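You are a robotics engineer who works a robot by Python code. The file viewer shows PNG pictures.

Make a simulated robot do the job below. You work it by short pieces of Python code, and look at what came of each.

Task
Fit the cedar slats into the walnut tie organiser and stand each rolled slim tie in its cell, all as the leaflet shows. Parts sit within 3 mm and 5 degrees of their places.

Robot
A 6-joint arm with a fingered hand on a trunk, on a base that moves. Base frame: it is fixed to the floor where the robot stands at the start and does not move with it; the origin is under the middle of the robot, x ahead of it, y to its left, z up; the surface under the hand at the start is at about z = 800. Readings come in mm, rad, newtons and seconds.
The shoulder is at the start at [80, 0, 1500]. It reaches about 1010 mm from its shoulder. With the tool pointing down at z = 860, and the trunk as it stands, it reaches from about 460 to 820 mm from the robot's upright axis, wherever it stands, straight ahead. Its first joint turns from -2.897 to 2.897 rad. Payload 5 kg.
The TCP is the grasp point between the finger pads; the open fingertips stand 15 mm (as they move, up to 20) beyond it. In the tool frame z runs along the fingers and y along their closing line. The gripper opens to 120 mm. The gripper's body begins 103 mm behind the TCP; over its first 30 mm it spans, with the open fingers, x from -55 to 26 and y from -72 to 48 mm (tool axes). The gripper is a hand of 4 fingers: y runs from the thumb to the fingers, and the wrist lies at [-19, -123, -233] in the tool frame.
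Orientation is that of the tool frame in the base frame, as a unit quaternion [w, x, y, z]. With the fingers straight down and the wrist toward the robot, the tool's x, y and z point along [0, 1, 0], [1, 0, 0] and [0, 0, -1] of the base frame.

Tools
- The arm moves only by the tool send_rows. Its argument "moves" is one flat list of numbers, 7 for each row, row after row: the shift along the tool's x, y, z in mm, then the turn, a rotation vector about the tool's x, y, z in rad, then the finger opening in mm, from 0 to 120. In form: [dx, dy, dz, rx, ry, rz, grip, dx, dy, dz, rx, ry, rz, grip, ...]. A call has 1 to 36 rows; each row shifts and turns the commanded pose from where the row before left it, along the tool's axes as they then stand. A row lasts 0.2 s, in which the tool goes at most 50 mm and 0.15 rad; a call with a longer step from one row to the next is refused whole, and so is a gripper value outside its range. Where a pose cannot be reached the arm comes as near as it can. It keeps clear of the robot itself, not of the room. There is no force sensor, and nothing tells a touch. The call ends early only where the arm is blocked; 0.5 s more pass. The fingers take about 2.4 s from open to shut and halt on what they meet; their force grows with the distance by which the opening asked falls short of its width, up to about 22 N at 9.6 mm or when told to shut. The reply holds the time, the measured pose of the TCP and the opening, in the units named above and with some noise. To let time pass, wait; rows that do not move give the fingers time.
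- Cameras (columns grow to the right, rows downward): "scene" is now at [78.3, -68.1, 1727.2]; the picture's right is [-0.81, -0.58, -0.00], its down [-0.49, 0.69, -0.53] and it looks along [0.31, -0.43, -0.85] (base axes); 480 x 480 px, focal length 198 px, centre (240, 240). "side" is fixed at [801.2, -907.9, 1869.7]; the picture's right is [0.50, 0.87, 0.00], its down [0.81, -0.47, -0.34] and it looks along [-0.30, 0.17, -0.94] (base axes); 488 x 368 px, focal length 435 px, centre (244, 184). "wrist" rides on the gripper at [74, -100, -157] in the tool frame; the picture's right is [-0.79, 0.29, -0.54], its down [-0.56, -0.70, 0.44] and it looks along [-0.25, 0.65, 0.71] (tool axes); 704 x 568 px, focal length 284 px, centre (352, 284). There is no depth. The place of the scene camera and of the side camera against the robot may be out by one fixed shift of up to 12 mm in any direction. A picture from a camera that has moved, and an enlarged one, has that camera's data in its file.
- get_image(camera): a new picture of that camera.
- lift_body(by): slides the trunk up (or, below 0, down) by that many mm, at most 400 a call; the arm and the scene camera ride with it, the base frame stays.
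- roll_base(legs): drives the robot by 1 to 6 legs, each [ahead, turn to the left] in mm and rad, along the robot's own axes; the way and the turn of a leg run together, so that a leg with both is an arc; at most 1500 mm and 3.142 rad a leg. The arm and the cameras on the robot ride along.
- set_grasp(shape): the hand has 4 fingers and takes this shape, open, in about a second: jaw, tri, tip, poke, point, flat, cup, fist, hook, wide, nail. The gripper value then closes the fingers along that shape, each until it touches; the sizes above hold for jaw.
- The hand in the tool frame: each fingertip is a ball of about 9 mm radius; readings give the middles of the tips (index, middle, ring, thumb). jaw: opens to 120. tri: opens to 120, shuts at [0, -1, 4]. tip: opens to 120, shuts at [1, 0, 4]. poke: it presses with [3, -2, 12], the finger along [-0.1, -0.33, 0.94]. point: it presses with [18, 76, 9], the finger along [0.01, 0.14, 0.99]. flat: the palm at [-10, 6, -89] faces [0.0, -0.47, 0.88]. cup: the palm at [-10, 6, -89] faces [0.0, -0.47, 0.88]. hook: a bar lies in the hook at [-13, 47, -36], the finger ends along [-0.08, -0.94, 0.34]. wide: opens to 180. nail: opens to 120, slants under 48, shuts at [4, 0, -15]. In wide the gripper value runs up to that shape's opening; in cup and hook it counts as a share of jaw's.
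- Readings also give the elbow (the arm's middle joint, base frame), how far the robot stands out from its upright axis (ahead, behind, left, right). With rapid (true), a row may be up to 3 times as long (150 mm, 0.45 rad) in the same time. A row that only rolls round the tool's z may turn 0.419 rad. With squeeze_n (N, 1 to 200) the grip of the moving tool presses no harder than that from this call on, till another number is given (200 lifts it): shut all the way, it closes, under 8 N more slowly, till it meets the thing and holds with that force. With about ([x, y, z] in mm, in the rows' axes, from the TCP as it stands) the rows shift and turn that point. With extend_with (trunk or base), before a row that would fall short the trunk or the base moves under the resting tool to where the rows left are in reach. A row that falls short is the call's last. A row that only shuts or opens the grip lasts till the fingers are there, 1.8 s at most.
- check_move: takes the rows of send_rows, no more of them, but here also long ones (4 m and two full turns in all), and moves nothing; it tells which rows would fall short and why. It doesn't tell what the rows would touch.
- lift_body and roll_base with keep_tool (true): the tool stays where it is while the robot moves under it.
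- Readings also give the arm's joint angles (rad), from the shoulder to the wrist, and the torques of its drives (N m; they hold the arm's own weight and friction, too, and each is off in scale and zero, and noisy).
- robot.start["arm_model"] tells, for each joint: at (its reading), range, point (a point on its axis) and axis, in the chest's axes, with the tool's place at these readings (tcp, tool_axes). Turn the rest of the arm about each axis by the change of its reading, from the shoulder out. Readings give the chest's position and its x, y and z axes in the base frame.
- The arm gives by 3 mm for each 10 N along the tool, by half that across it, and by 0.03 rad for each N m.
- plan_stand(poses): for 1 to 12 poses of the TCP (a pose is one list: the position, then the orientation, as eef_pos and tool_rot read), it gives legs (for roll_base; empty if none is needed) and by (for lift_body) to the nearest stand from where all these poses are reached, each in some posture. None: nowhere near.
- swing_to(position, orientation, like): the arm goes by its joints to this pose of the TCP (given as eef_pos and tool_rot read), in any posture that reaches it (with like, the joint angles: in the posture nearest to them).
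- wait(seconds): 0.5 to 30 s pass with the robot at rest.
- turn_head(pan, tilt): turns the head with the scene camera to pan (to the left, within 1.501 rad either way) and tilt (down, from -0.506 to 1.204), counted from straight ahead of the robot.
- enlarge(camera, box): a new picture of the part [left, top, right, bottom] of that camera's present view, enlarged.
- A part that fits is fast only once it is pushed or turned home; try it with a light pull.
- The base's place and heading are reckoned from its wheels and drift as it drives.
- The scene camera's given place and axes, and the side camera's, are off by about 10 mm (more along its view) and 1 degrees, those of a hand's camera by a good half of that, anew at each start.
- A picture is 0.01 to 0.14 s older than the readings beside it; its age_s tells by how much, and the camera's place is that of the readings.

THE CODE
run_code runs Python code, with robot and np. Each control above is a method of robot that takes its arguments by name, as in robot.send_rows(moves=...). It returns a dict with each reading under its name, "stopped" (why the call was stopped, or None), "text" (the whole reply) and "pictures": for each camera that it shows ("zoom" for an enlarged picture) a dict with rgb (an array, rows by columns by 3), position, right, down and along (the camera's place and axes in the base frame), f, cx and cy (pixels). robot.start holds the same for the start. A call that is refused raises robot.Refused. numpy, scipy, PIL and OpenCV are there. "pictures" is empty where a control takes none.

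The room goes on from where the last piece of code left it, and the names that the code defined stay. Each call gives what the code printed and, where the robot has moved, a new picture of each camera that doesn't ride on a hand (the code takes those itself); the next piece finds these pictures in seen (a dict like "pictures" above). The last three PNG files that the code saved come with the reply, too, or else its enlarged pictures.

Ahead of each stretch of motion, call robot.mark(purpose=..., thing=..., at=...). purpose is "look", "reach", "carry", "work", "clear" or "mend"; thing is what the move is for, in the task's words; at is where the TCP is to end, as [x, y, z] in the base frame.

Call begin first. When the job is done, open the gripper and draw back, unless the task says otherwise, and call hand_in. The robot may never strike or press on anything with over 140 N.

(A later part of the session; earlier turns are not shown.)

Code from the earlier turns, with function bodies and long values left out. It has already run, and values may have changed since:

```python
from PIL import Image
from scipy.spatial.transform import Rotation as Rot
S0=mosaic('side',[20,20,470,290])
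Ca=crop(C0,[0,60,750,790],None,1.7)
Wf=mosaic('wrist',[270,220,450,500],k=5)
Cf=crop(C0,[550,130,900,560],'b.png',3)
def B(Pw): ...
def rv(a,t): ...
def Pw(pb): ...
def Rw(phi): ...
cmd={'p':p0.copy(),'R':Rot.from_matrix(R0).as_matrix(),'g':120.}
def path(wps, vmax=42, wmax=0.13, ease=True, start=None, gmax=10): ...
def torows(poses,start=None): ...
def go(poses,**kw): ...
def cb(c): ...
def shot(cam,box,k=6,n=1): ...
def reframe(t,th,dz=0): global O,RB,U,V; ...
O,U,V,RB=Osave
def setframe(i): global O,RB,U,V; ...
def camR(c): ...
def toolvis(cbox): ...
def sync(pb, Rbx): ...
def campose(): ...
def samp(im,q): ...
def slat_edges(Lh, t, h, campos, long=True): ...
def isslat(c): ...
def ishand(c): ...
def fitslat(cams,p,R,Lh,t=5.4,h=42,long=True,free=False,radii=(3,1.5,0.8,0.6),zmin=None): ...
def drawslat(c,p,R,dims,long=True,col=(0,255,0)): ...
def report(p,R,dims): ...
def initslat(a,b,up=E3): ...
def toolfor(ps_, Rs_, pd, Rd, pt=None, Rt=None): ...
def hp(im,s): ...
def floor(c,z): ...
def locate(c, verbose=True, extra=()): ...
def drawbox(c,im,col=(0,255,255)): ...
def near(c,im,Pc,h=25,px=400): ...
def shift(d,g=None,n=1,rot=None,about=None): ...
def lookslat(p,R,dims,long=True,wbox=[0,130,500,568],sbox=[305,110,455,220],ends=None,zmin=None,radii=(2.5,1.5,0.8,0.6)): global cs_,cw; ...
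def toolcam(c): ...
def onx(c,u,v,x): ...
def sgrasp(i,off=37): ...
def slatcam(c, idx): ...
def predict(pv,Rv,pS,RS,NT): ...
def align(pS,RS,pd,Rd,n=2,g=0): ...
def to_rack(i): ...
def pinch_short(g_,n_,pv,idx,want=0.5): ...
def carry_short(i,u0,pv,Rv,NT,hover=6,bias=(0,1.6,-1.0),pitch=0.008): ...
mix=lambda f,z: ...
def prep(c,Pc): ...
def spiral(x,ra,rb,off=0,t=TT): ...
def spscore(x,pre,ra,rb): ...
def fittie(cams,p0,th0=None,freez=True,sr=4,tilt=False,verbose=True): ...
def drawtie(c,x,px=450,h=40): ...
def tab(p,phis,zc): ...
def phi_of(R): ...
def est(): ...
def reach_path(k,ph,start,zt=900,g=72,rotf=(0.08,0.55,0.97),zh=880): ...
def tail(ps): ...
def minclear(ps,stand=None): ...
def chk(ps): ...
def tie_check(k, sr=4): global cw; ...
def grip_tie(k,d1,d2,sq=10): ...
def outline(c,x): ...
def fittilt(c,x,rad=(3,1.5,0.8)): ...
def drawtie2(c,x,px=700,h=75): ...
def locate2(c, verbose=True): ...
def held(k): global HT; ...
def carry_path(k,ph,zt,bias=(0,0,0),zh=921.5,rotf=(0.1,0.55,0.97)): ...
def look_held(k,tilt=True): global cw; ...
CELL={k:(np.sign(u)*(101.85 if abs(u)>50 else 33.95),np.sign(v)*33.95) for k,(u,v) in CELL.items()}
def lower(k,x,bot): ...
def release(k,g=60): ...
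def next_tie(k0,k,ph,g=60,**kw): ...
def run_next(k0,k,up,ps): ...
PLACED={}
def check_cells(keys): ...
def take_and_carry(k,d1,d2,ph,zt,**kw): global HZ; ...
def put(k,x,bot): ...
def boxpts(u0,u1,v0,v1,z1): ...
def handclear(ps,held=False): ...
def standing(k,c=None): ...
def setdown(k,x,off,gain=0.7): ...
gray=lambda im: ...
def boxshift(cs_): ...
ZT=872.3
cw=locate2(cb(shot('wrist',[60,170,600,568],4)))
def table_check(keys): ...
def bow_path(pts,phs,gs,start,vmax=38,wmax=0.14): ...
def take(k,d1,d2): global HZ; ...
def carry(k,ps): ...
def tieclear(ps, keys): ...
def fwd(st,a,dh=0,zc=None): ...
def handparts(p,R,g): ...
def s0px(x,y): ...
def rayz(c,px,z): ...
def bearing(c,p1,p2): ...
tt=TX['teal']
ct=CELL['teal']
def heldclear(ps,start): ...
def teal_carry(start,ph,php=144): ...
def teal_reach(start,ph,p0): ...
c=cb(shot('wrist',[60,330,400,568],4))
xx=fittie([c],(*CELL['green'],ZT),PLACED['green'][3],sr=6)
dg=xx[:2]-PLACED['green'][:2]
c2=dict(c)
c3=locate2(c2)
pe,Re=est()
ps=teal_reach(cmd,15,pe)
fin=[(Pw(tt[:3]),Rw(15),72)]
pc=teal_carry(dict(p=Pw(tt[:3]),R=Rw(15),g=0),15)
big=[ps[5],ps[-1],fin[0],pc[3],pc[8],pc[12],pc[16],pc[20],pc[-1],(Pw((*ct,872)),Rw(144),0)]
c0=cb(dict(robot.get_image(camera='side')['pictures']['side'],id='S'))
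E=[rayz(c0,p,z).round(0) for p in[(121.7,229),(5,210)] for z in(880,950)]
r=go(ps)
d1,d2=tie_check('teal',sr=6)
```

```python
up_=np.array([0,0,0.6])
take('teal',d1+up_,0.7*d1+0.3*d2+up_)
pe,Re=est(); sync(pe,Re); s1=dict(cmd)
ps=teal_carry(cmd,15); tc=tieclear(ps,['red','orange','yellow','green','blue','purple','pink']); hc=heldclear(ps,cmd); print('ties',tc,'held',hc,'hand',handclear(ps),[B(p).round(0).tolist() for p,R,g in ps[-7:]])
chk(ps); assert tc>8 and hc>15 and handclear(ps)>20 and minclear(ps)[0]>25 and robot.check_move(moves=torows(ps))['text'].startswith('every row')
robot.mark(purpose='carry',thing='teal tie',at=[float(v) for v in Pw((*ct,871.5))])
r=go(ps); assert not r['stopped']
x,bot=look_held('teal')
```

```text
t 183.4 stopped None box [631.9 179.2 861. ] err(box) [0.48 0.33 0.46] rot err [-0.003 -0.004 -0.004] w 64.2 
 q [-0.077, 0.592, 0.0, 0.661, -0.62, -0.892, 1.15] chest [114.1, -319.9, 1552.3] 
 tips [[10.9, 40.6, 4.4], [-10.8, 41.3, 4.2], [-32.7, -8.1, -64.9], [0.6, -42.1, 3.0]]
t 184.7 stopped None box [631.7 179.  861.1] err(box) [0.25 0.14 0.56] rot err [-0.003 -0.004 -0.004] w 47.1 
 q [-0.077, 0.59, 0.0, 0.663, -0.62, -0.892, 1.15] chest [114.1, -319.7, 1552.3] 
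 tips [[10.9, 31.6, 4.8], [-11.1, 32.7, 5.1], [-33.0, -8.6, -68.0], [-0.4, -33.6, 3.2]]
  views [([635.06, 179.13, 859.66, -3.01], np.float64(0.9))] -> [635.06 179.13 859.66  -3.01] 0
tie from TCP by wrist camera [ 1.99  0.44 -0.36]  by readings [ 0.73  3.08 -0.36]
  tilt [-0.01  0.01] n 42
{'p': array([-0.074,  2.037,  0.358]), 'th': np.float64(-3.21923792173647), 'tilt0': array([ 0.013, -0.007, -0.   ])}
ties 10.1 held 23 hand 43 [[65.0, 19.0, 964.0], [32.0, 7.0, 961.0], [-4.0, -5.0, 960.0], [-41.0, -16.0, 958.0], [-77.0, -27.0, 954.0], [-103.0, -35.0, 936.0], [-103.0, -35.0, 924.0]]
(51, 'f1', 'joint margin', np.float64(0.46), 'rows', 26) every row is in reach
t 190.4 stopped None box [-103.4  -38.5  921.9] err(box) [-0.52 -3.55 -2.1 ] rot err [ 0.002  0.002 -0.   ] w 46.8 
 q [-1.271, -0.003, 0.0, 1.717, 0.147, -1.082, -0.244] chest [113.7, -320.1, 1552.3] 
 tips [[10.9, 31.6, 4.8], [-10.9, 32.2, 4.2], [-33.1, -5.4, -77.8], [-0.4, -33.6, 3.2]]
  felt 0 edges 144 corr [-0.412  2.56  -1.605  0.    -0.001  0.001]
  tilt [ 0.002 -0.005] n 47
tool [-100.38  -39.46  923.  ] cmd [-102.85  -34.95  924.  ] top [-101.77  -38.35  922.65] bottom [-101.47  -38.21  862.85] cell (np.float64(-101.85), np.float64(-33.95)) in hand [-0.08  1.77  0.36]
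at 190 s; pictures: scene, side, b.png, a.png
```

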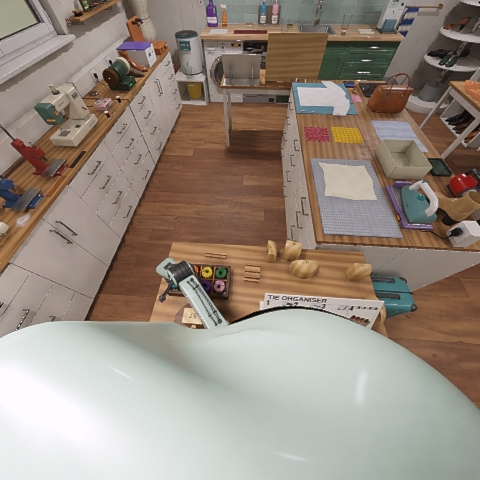

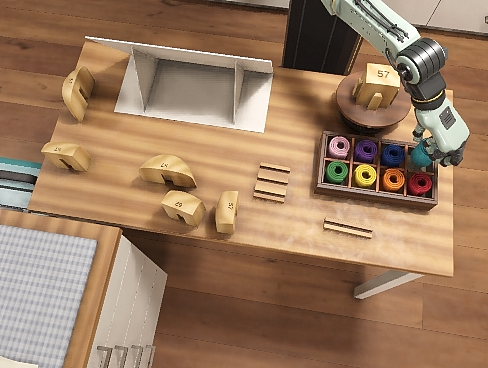

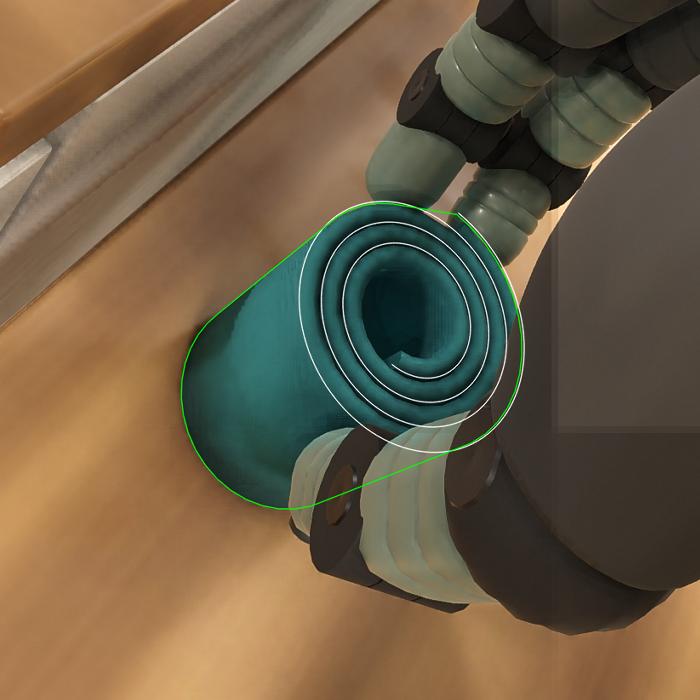

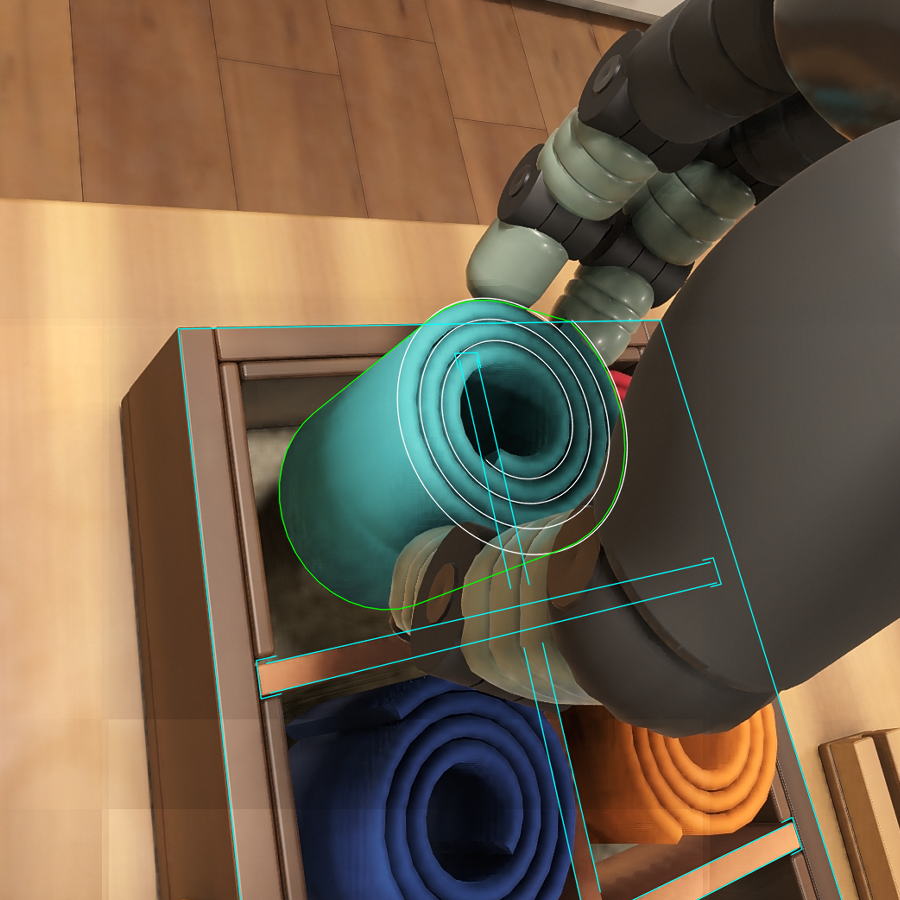

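```python
off=0.7*(bot[:2]-x[:2])
d=np.r_[(np.array(ct)-(0.7*bot[:2]+0.3*x[:2]))*0.9,816.0-bot[2]]; print(d)
r=go([shift(d*[a_,a_,f])[0] for a_,f in((0.8,0.05),(1,0.22),(1,0.5),(1,0.76),(1,0.93),(1,1))])
x,bot=look_held('teal',tilt=False)
xx=fittie([cw],(*CELL['blue'],ZT),PLACED['blue'][3],sr=3,verbose=False); print('blue',(xx[:2]-PLACED['blue'][:2]).round(2))
```

```text
[ -0.258   3.874 -46.847]
t 191.9 stopped None box [-104.2  -34.   876.1] err(box) [-1.06 -2.93 -1.05] rot err [ 0.002  0.004 -0.   ] w 46.4 
 q [-1.265, 0.01, 0.0, 1.566, 0.164, -0.948, -0.276] chest [114.3, -319.6, 1552.3] 
 tips [[10.9, 31.6, 4.8], [-10.9, 32.2, 4.2], [-33.1, -5.4, -77.8], [-0.4, -33.6, 3.2]]
  felt 0 edges 105 corr [-0.664  0.735 -2.533 -0.001  0.     0.001]
tool [-101.91  -35.64  876.99] cmd [-103.11  -31.08  877.15] top [-103.15  -34.35  876.63] bottom [-103.15  -34.35  816.83] cell (np.float64(-101.85), np.float64(-33.95)) in hand [-0.31  1.77  0.36]
blue [ 0.42 -0.83]
at 192 s; pictures: scene, side, a.png
```

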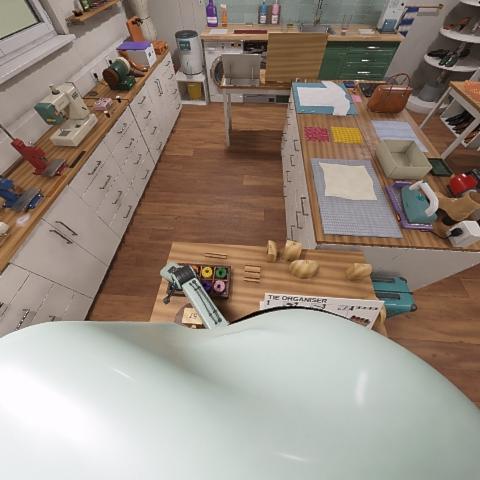

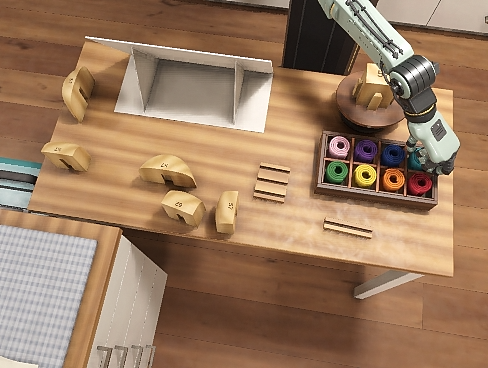

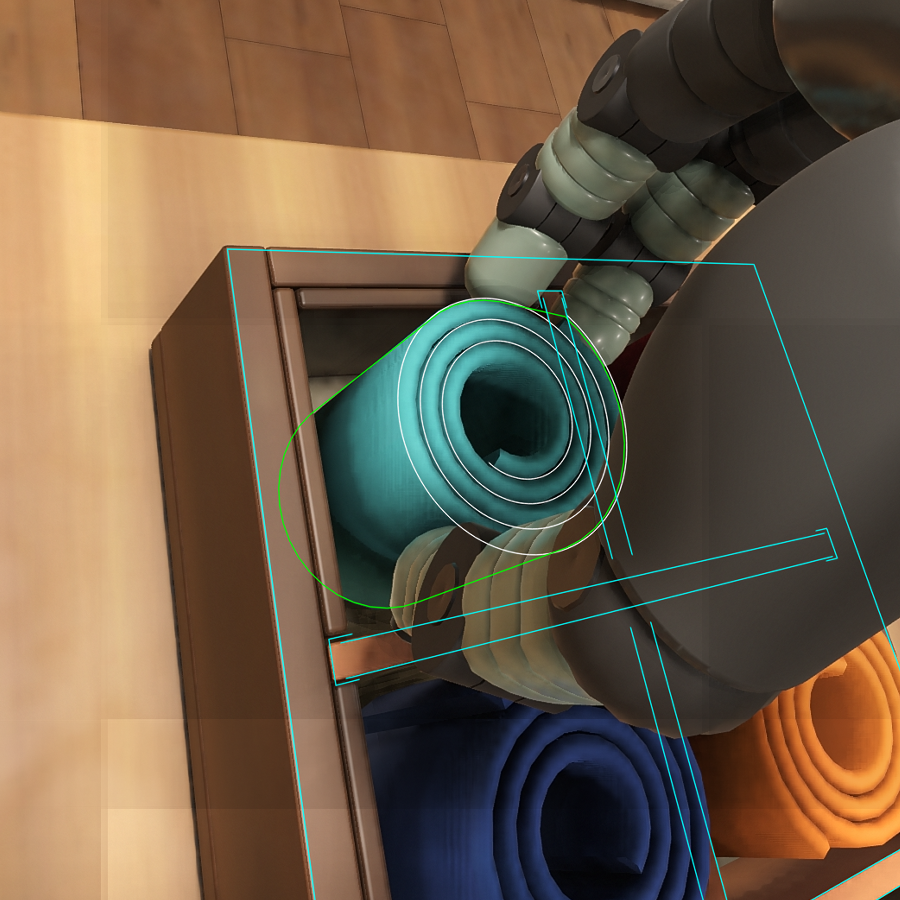

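```python
x,bot=setdown('teal',x,off+np.array([-0.2,0.3]),gain=0.8)
xx=fittie([cw],(*CELL['blue'],ZT),PLACED['blue'][3],sr=3,verbose=False); print('blue',(xx[:2]-PLACED['blue'][:2]).round(2))
```

```text
last step [ 1.04  0.   -4.13]
t 192.8 stopped None box [-103.4  -33.9  872.1] err(box) [-1.3  -2.8  -0.92] rot err [ 0.002  0.004 -0.   ] w 46.4 
 q [-1.26, 0.01, 0.0, 1.553, 0.169, -0.934, -0.283] chest [114.1, -319.8, 1552.3] 
 tips [[10.9, 31.6, 4.8], [-10.9, 32.2, 4.2], [-33.1, -5.4, -77.8], [-0.4, -33.6, 3.2]]
  felt 0 edges 104 corr [-0.266  0.123 -0.326 -0.     0.     0.   ]
tool [-100.19  -34.81  872.3 ] cmd [-102.07  -31.08  873.02] top [-101.42  -33.42  871.95] bottom [-101.42  -33.42  812.15] cell (np.float64(-101.85), np.float64(-33.95)) in hand [-0.4   1.81  0.36]
teal standing, off cell [0.55 0.26] score 0.91
blue [ 0.41 -0.87]
at 193 s; pictures: scene, side, a.png
```

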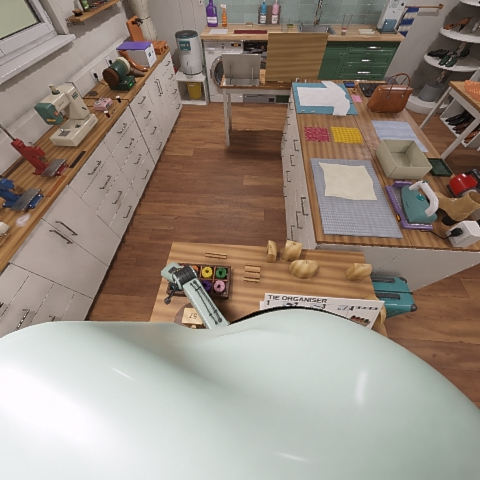

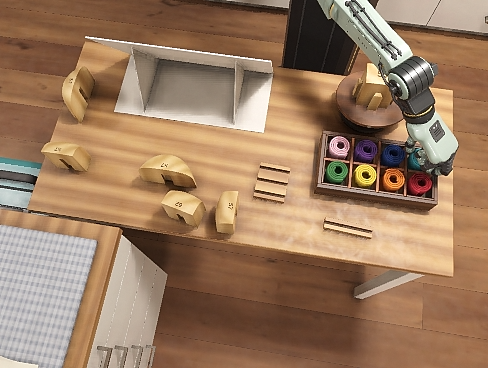

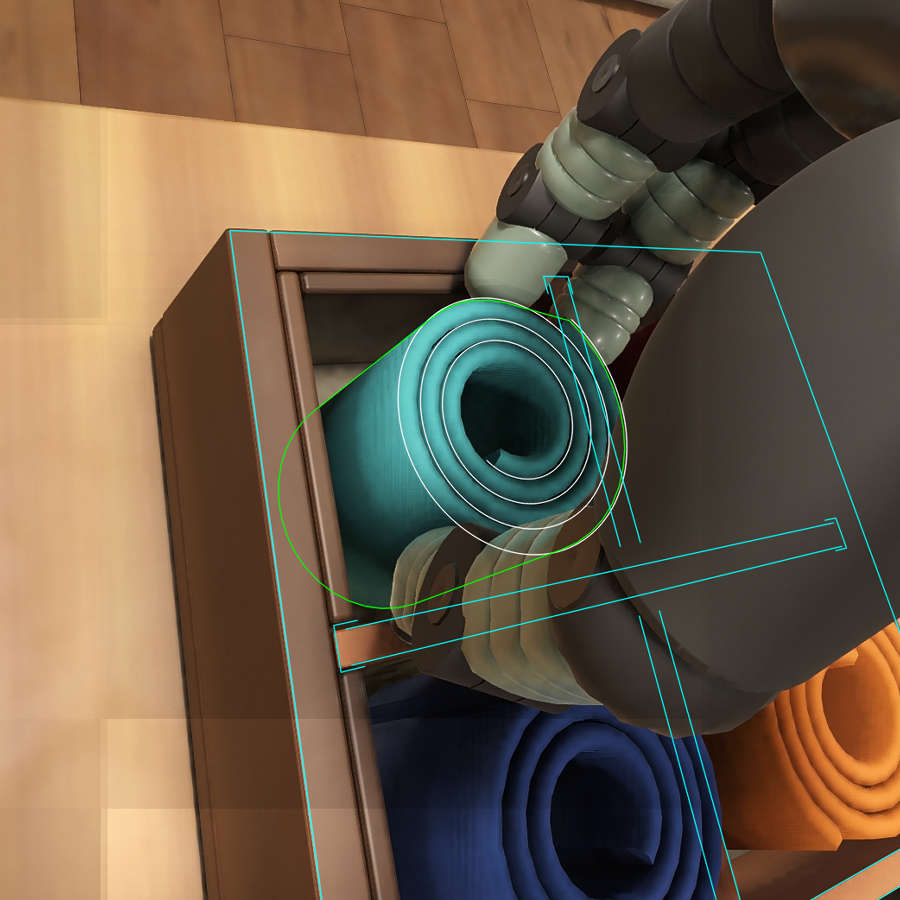

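```python
up=release('teal',59); p1=B(cmd['p'])
ps=path([(Pw(p1+[-6,-4,60]),cmd['R'],66),(Pw(p1+[-45,-35,150]),cmd['R'],90)],vmax=36,start=tail(up))
chk(up+ps); print(handclear(up+ps))
robot.mark(purpose='clear',thing='teal tie',at=[float(v) for v in ps[-1][0]])
r=go(up+ps); assert not r['stopped']
ALL=['red','orange','yellow','green','teal','blue','purple','pink']
check_cells(ALL)
cs_=cb(shot('side',[305,110,455,220])); Image.fromarray(cs_['rgb']).rotate(180).save('b.png'); print(boxshift(cs_))
Image.fromarray(robot.get_image(camera='wrist')['pictures']['wrist']['rgb']).resize((1408,1136),Image.BICUBIC).save('a.png')
```

```text
(69, 'cam', 'joint margin', np.float64(0.63), 'rows', 9) every row is in reach
81
t 195.9 stopped None box [-145.8  -68.4 1020.4] err(box) [ 1.3  -2.36 -2.62] rot err [ 0.004  0.004 -0.   ] w 89.3 
 q [-1.407, 0.061, 0.0, 1.939, 0.049, -1.354, -0.075] chest [114.1, -319.9, 1552.3] 
 tips [[12.0, 53.3, 4.9], [-11.5, 52.9, 5.0], [-33.1, -7.6, -66.7], [0.6, -55.4, 3.5]]
red off cell [0.59 0.08] score 0.99
orange off cell [-0.43  0.73] score 0.97
yellow off cell [-0.45  0.65] score 0.95
green off cell [ 0.28 -0.21] score 1.0
teal off cell [0.95 0.97] score 0.99
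blue off cell [ 1.29 -0.09] score 0.99
purple off cell [ 0.64 -0.64] score 0.99
pink off cell [ 0.56 -0.25] score 0.96
box corner shifts [(-143, 75, [-0.16, 0.18], 0.98), (-143, -75, [0.26, 0.23], 0.98), (143, -75, [0.3, 0.61], 0.88), (143, 75, [-0.09, 0.74], 1.0)]
None
at 196 s; pictures: scene, side, b.png, a.png
```

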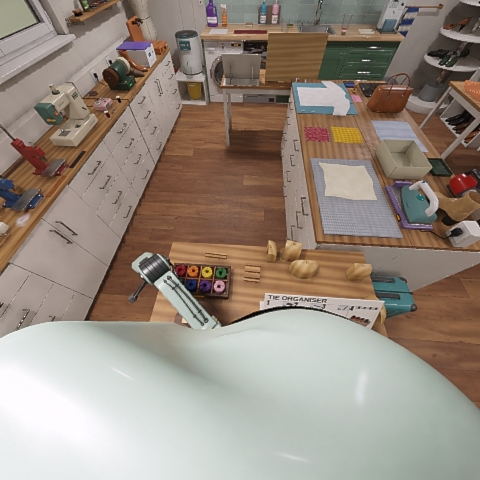

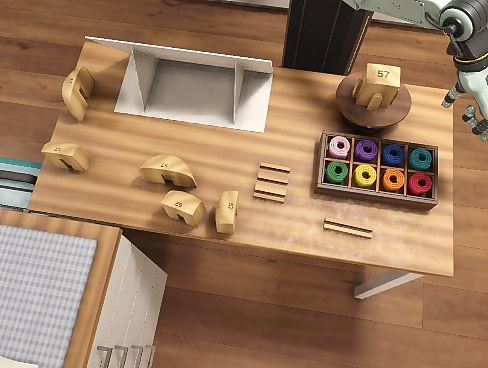

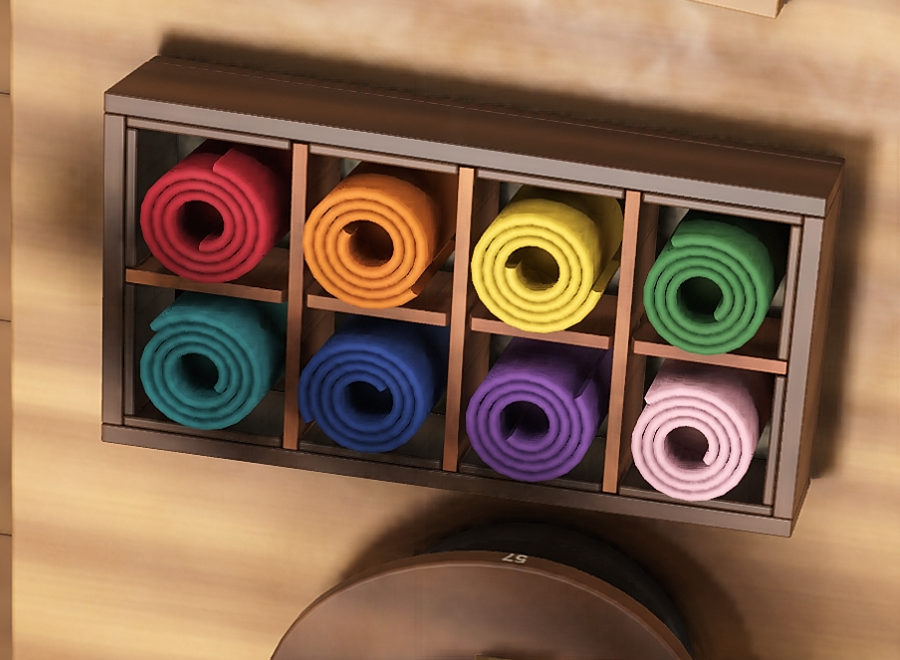

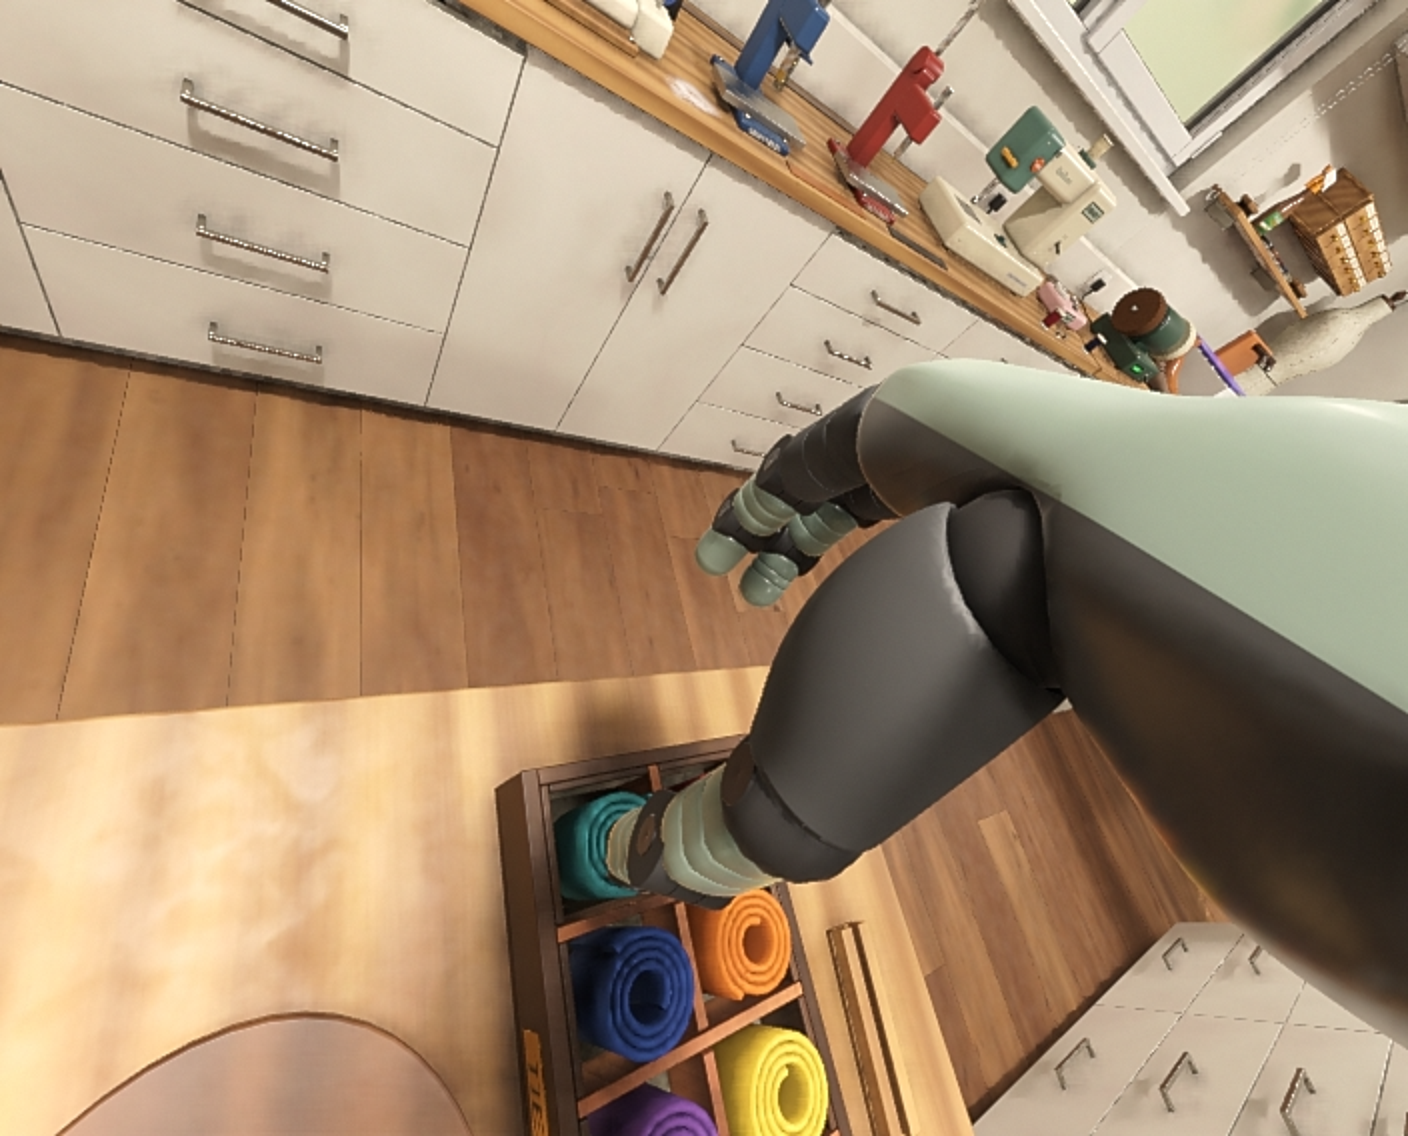

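```python
S1=shot('side',[20,20,470,290]); print(S1['rgb'].shape,S1['cx'],S1['cy'],S0['cx'],S0['cy'])
a0=S0['rgb'].astype(np.float32); a1=S1['rgb'].astype(np.float32)
if a0.shape==a1.shape:
    mix_=np.dstack([a0.mean(2),a1.mean(2),a1.mean(2)]); Image.fromarray(mix_.astype(np.uint8)).resize((1620,972),Image.LANCZOS).save('a.png')
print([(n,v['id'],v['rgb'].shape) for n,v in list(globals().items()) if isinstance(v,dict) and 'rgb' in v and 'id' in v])
import os; print([f for f in os.listdir('.') if f.endswith('.png')])
```

```text
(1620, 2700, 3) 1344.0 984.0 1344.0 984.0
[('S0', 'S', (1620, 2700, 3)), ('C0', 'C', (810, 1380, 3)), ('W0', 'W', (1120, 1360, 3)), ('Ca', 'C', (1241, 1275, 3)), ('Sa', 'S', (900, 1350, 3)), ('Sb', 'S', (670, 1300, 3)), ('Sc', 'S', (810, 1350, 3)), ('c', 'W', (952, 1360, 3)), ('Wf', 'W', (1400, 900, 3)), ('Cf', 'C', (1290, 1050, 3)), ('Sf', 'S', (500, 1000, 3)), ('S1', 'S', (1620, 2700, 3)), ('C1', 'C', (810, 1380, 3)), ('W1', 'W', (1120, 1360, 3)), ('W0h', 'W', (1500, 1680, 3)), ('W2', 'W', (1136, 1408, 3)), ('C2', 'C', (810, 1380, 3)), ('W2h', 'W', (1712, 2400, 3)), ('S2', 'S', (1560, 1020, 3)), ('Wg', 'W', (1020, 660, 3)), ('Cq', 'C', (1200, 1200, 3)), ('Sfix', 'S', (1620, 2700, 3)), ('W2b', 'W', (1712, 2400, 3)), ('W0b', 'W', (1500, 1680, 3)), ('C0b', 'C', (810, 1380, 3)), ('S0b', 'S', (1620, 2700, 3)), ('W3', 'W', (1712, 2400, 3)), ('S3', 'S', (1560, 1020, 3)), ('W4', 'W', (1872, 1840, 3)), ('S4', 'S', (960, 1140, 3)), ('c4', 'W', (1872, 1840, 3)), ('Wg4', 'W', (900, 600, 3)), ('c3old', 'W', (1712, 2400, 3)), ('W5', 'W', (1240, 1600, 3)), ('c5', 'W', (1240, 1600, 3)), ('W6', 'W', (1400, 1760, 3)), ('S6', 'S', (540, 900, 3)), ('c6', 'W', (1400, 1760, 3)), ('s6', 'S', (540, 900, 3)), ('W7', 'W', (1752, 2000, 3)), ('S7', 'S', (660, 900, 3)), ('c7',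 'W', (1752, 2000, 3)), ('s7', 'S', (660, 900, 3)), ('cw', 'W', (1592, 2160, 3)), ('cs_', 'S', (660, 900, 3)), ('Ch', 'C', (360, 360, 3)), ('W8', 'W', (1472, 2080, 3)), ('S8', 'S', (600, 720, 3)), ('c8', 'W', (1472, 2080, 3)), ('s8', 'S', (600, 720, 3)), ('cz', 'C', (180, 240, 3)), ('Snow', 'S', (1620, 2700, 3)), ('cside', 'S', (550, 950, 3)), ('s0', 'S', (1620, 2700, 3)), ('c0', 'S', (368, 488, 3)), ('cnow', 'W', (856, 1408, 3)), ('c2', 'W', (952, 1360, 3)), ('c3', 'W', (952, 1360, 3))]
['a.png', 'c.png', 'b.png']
at 196 s; pictures: a.png
```

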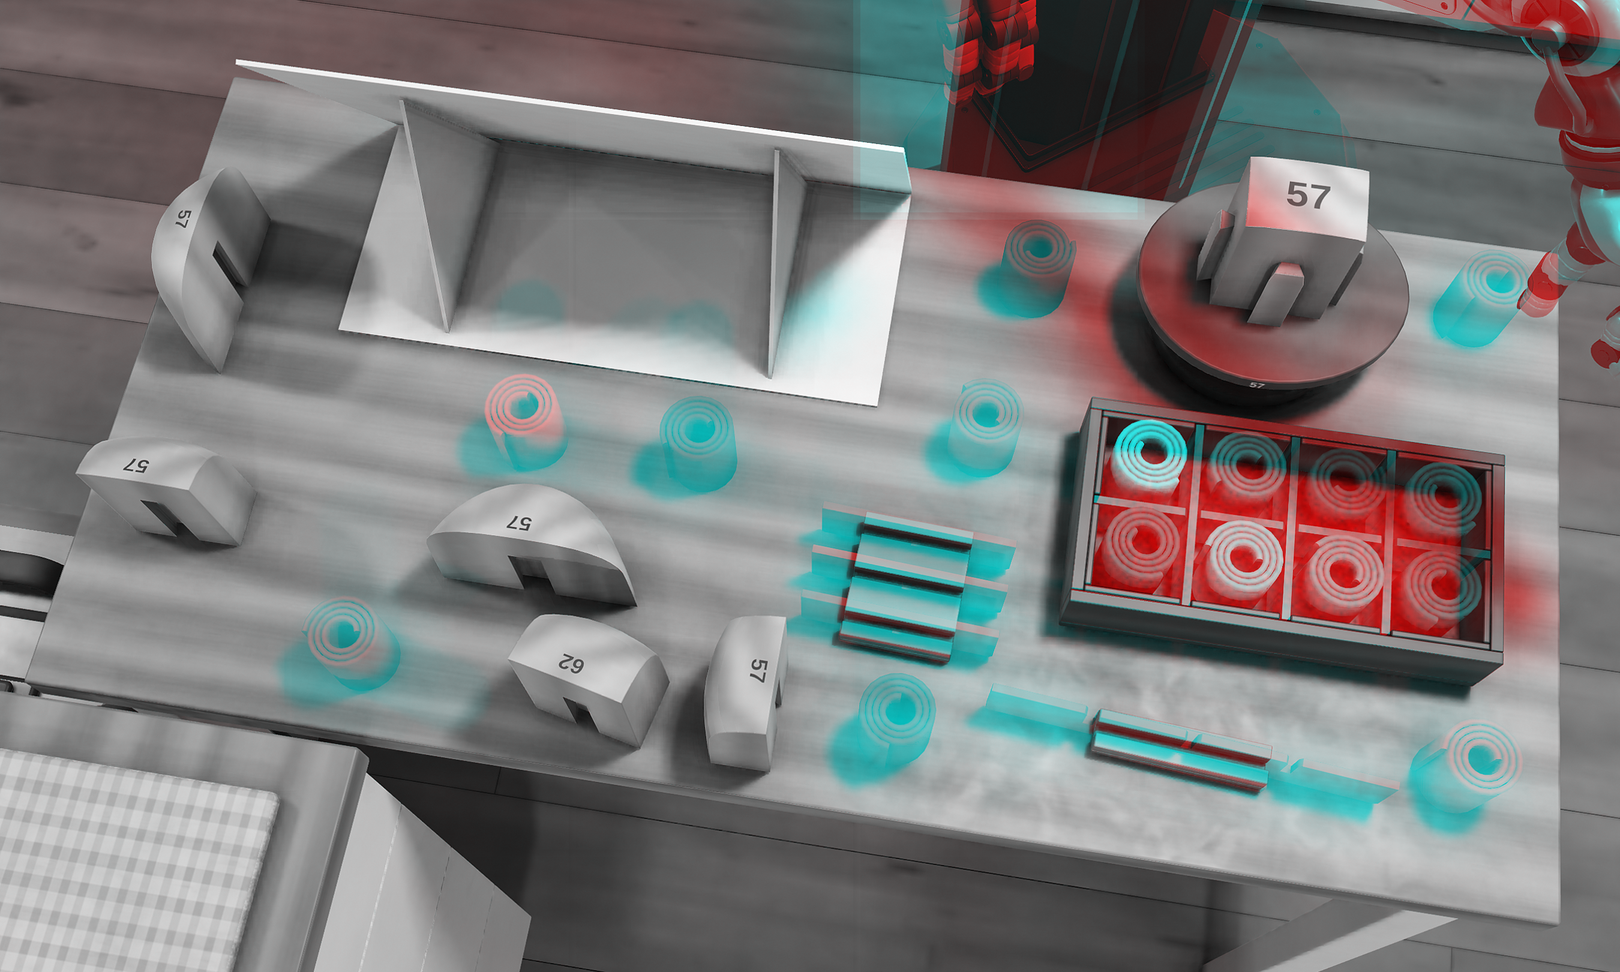

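```python
Image.fromarray(Cf['rgb']).save('a.png'); Image.fromarray(Wf['rgb']).save('b.png'); Image.fromarray(Ca['rgb']).save('c.png')
```

```text
at 196 s; pictures: a.png, b.png, c.png
```

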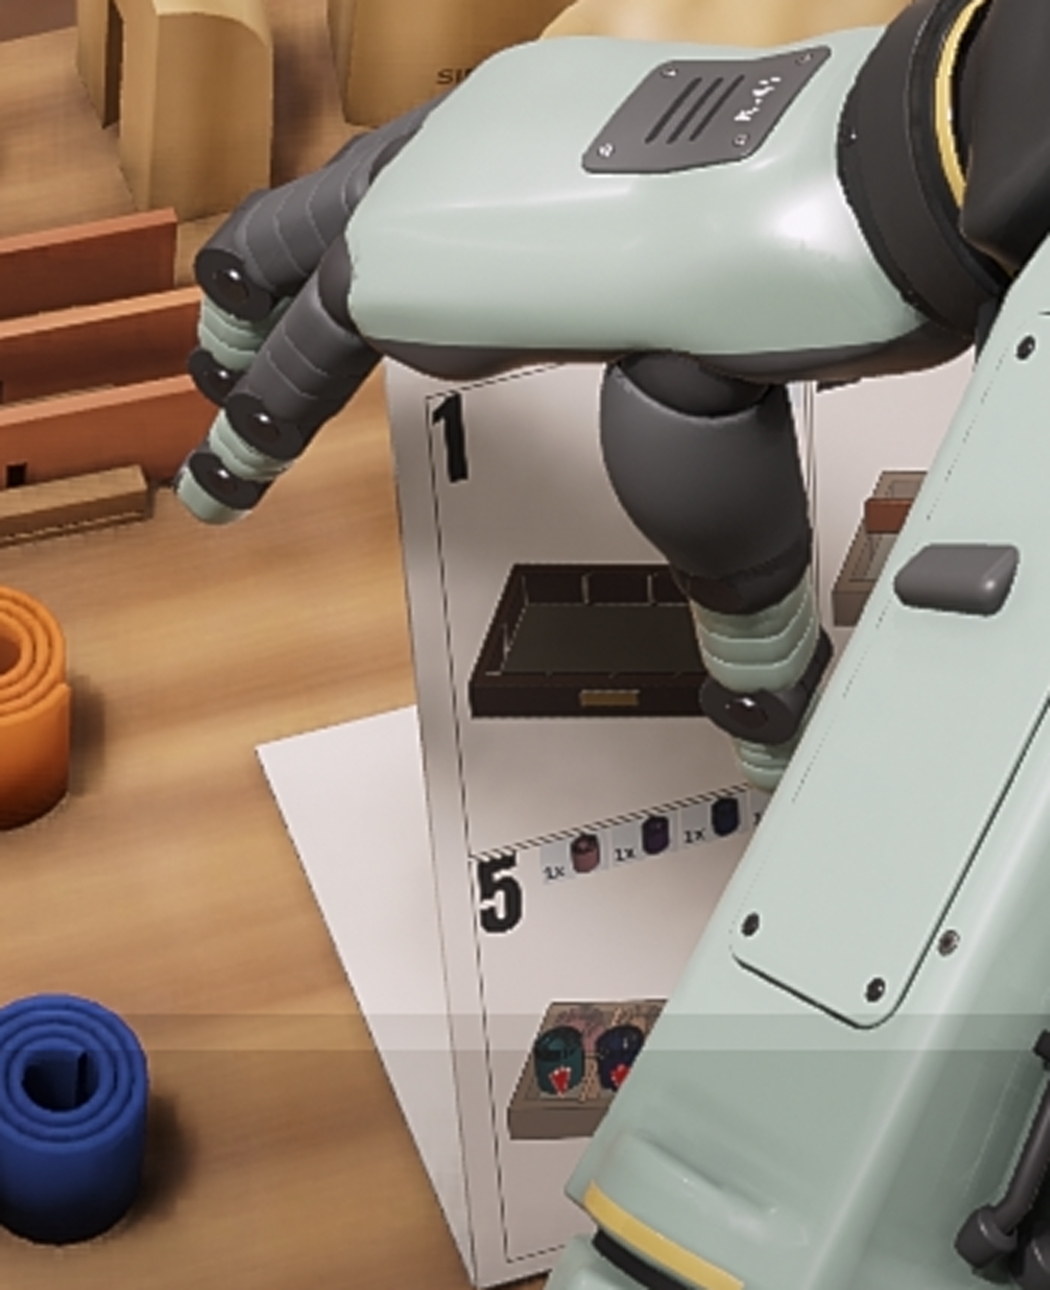

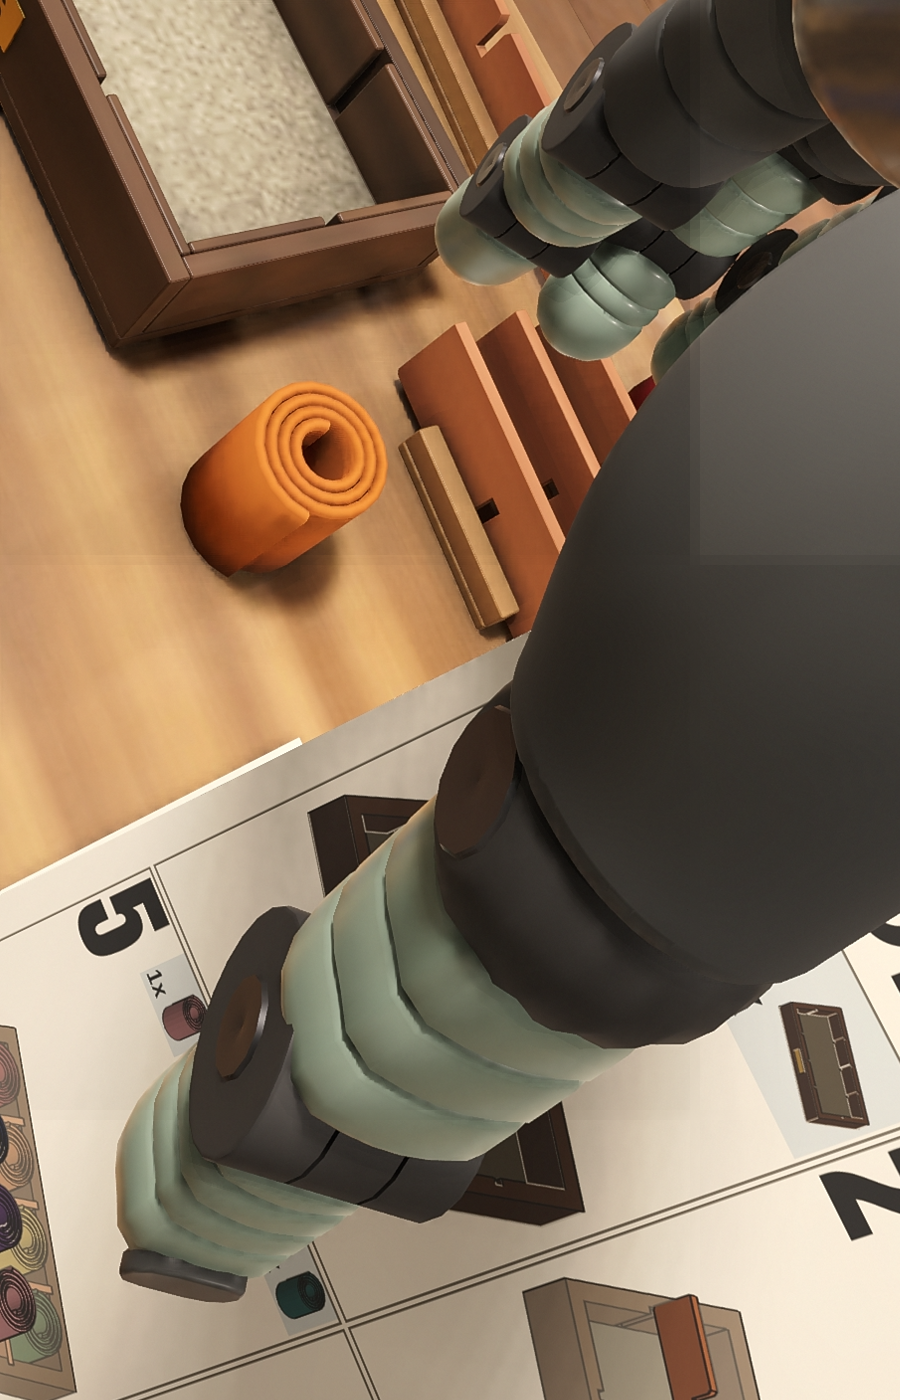

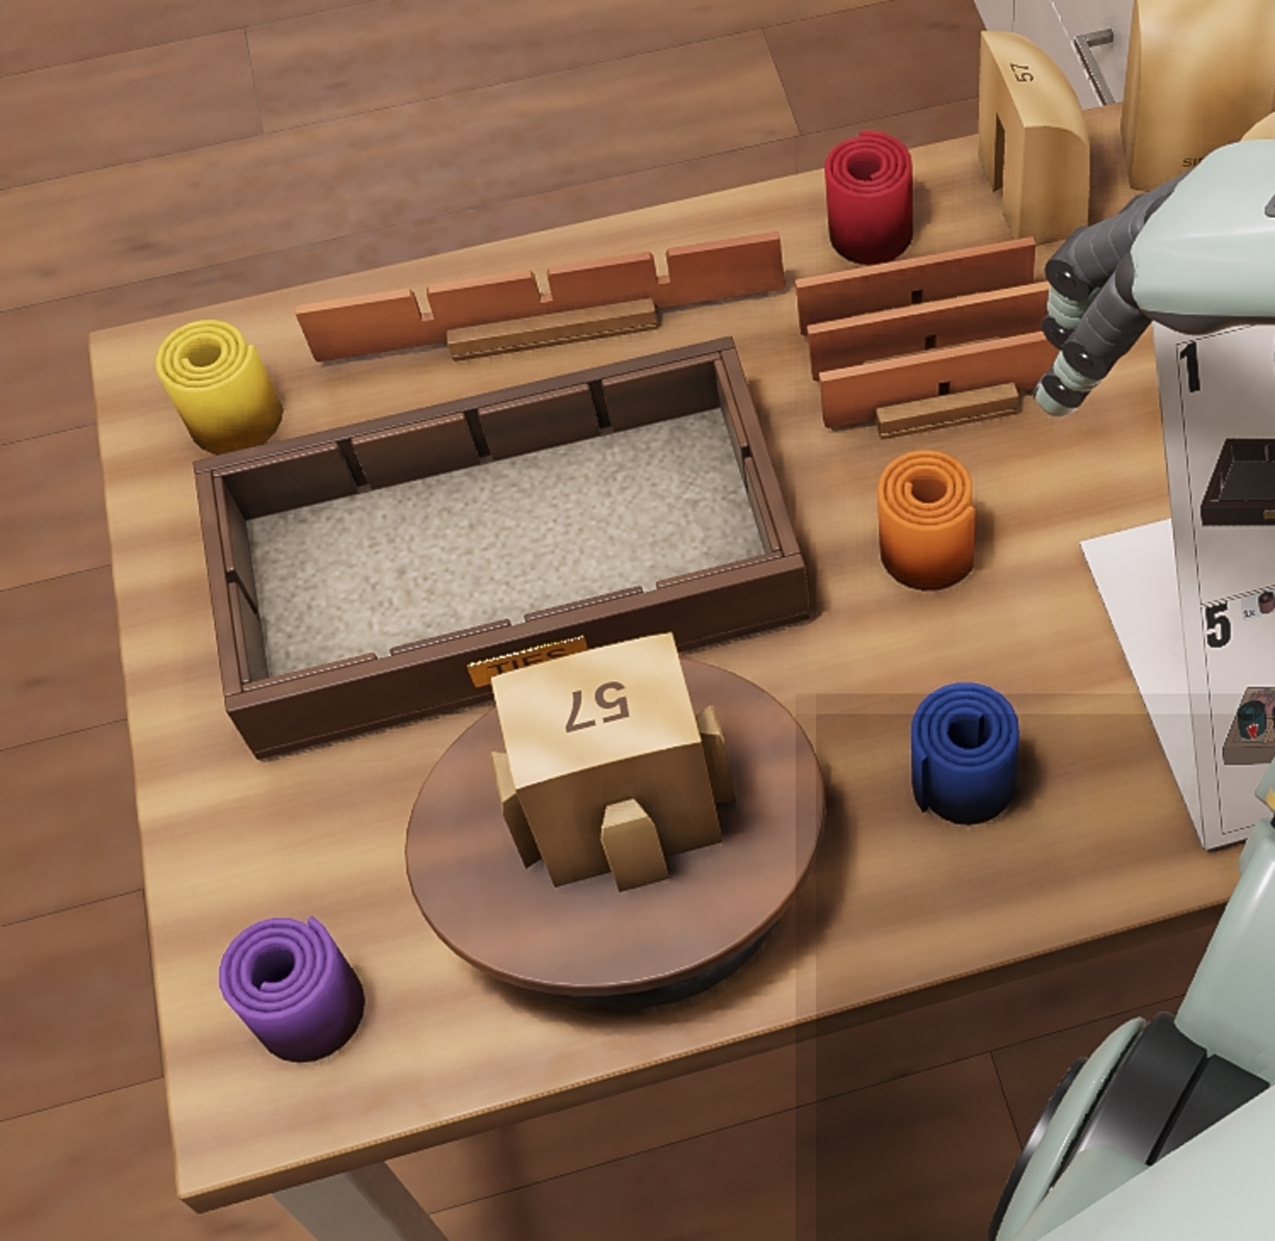

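Request:
hand_in()

```text
Handed in.
```

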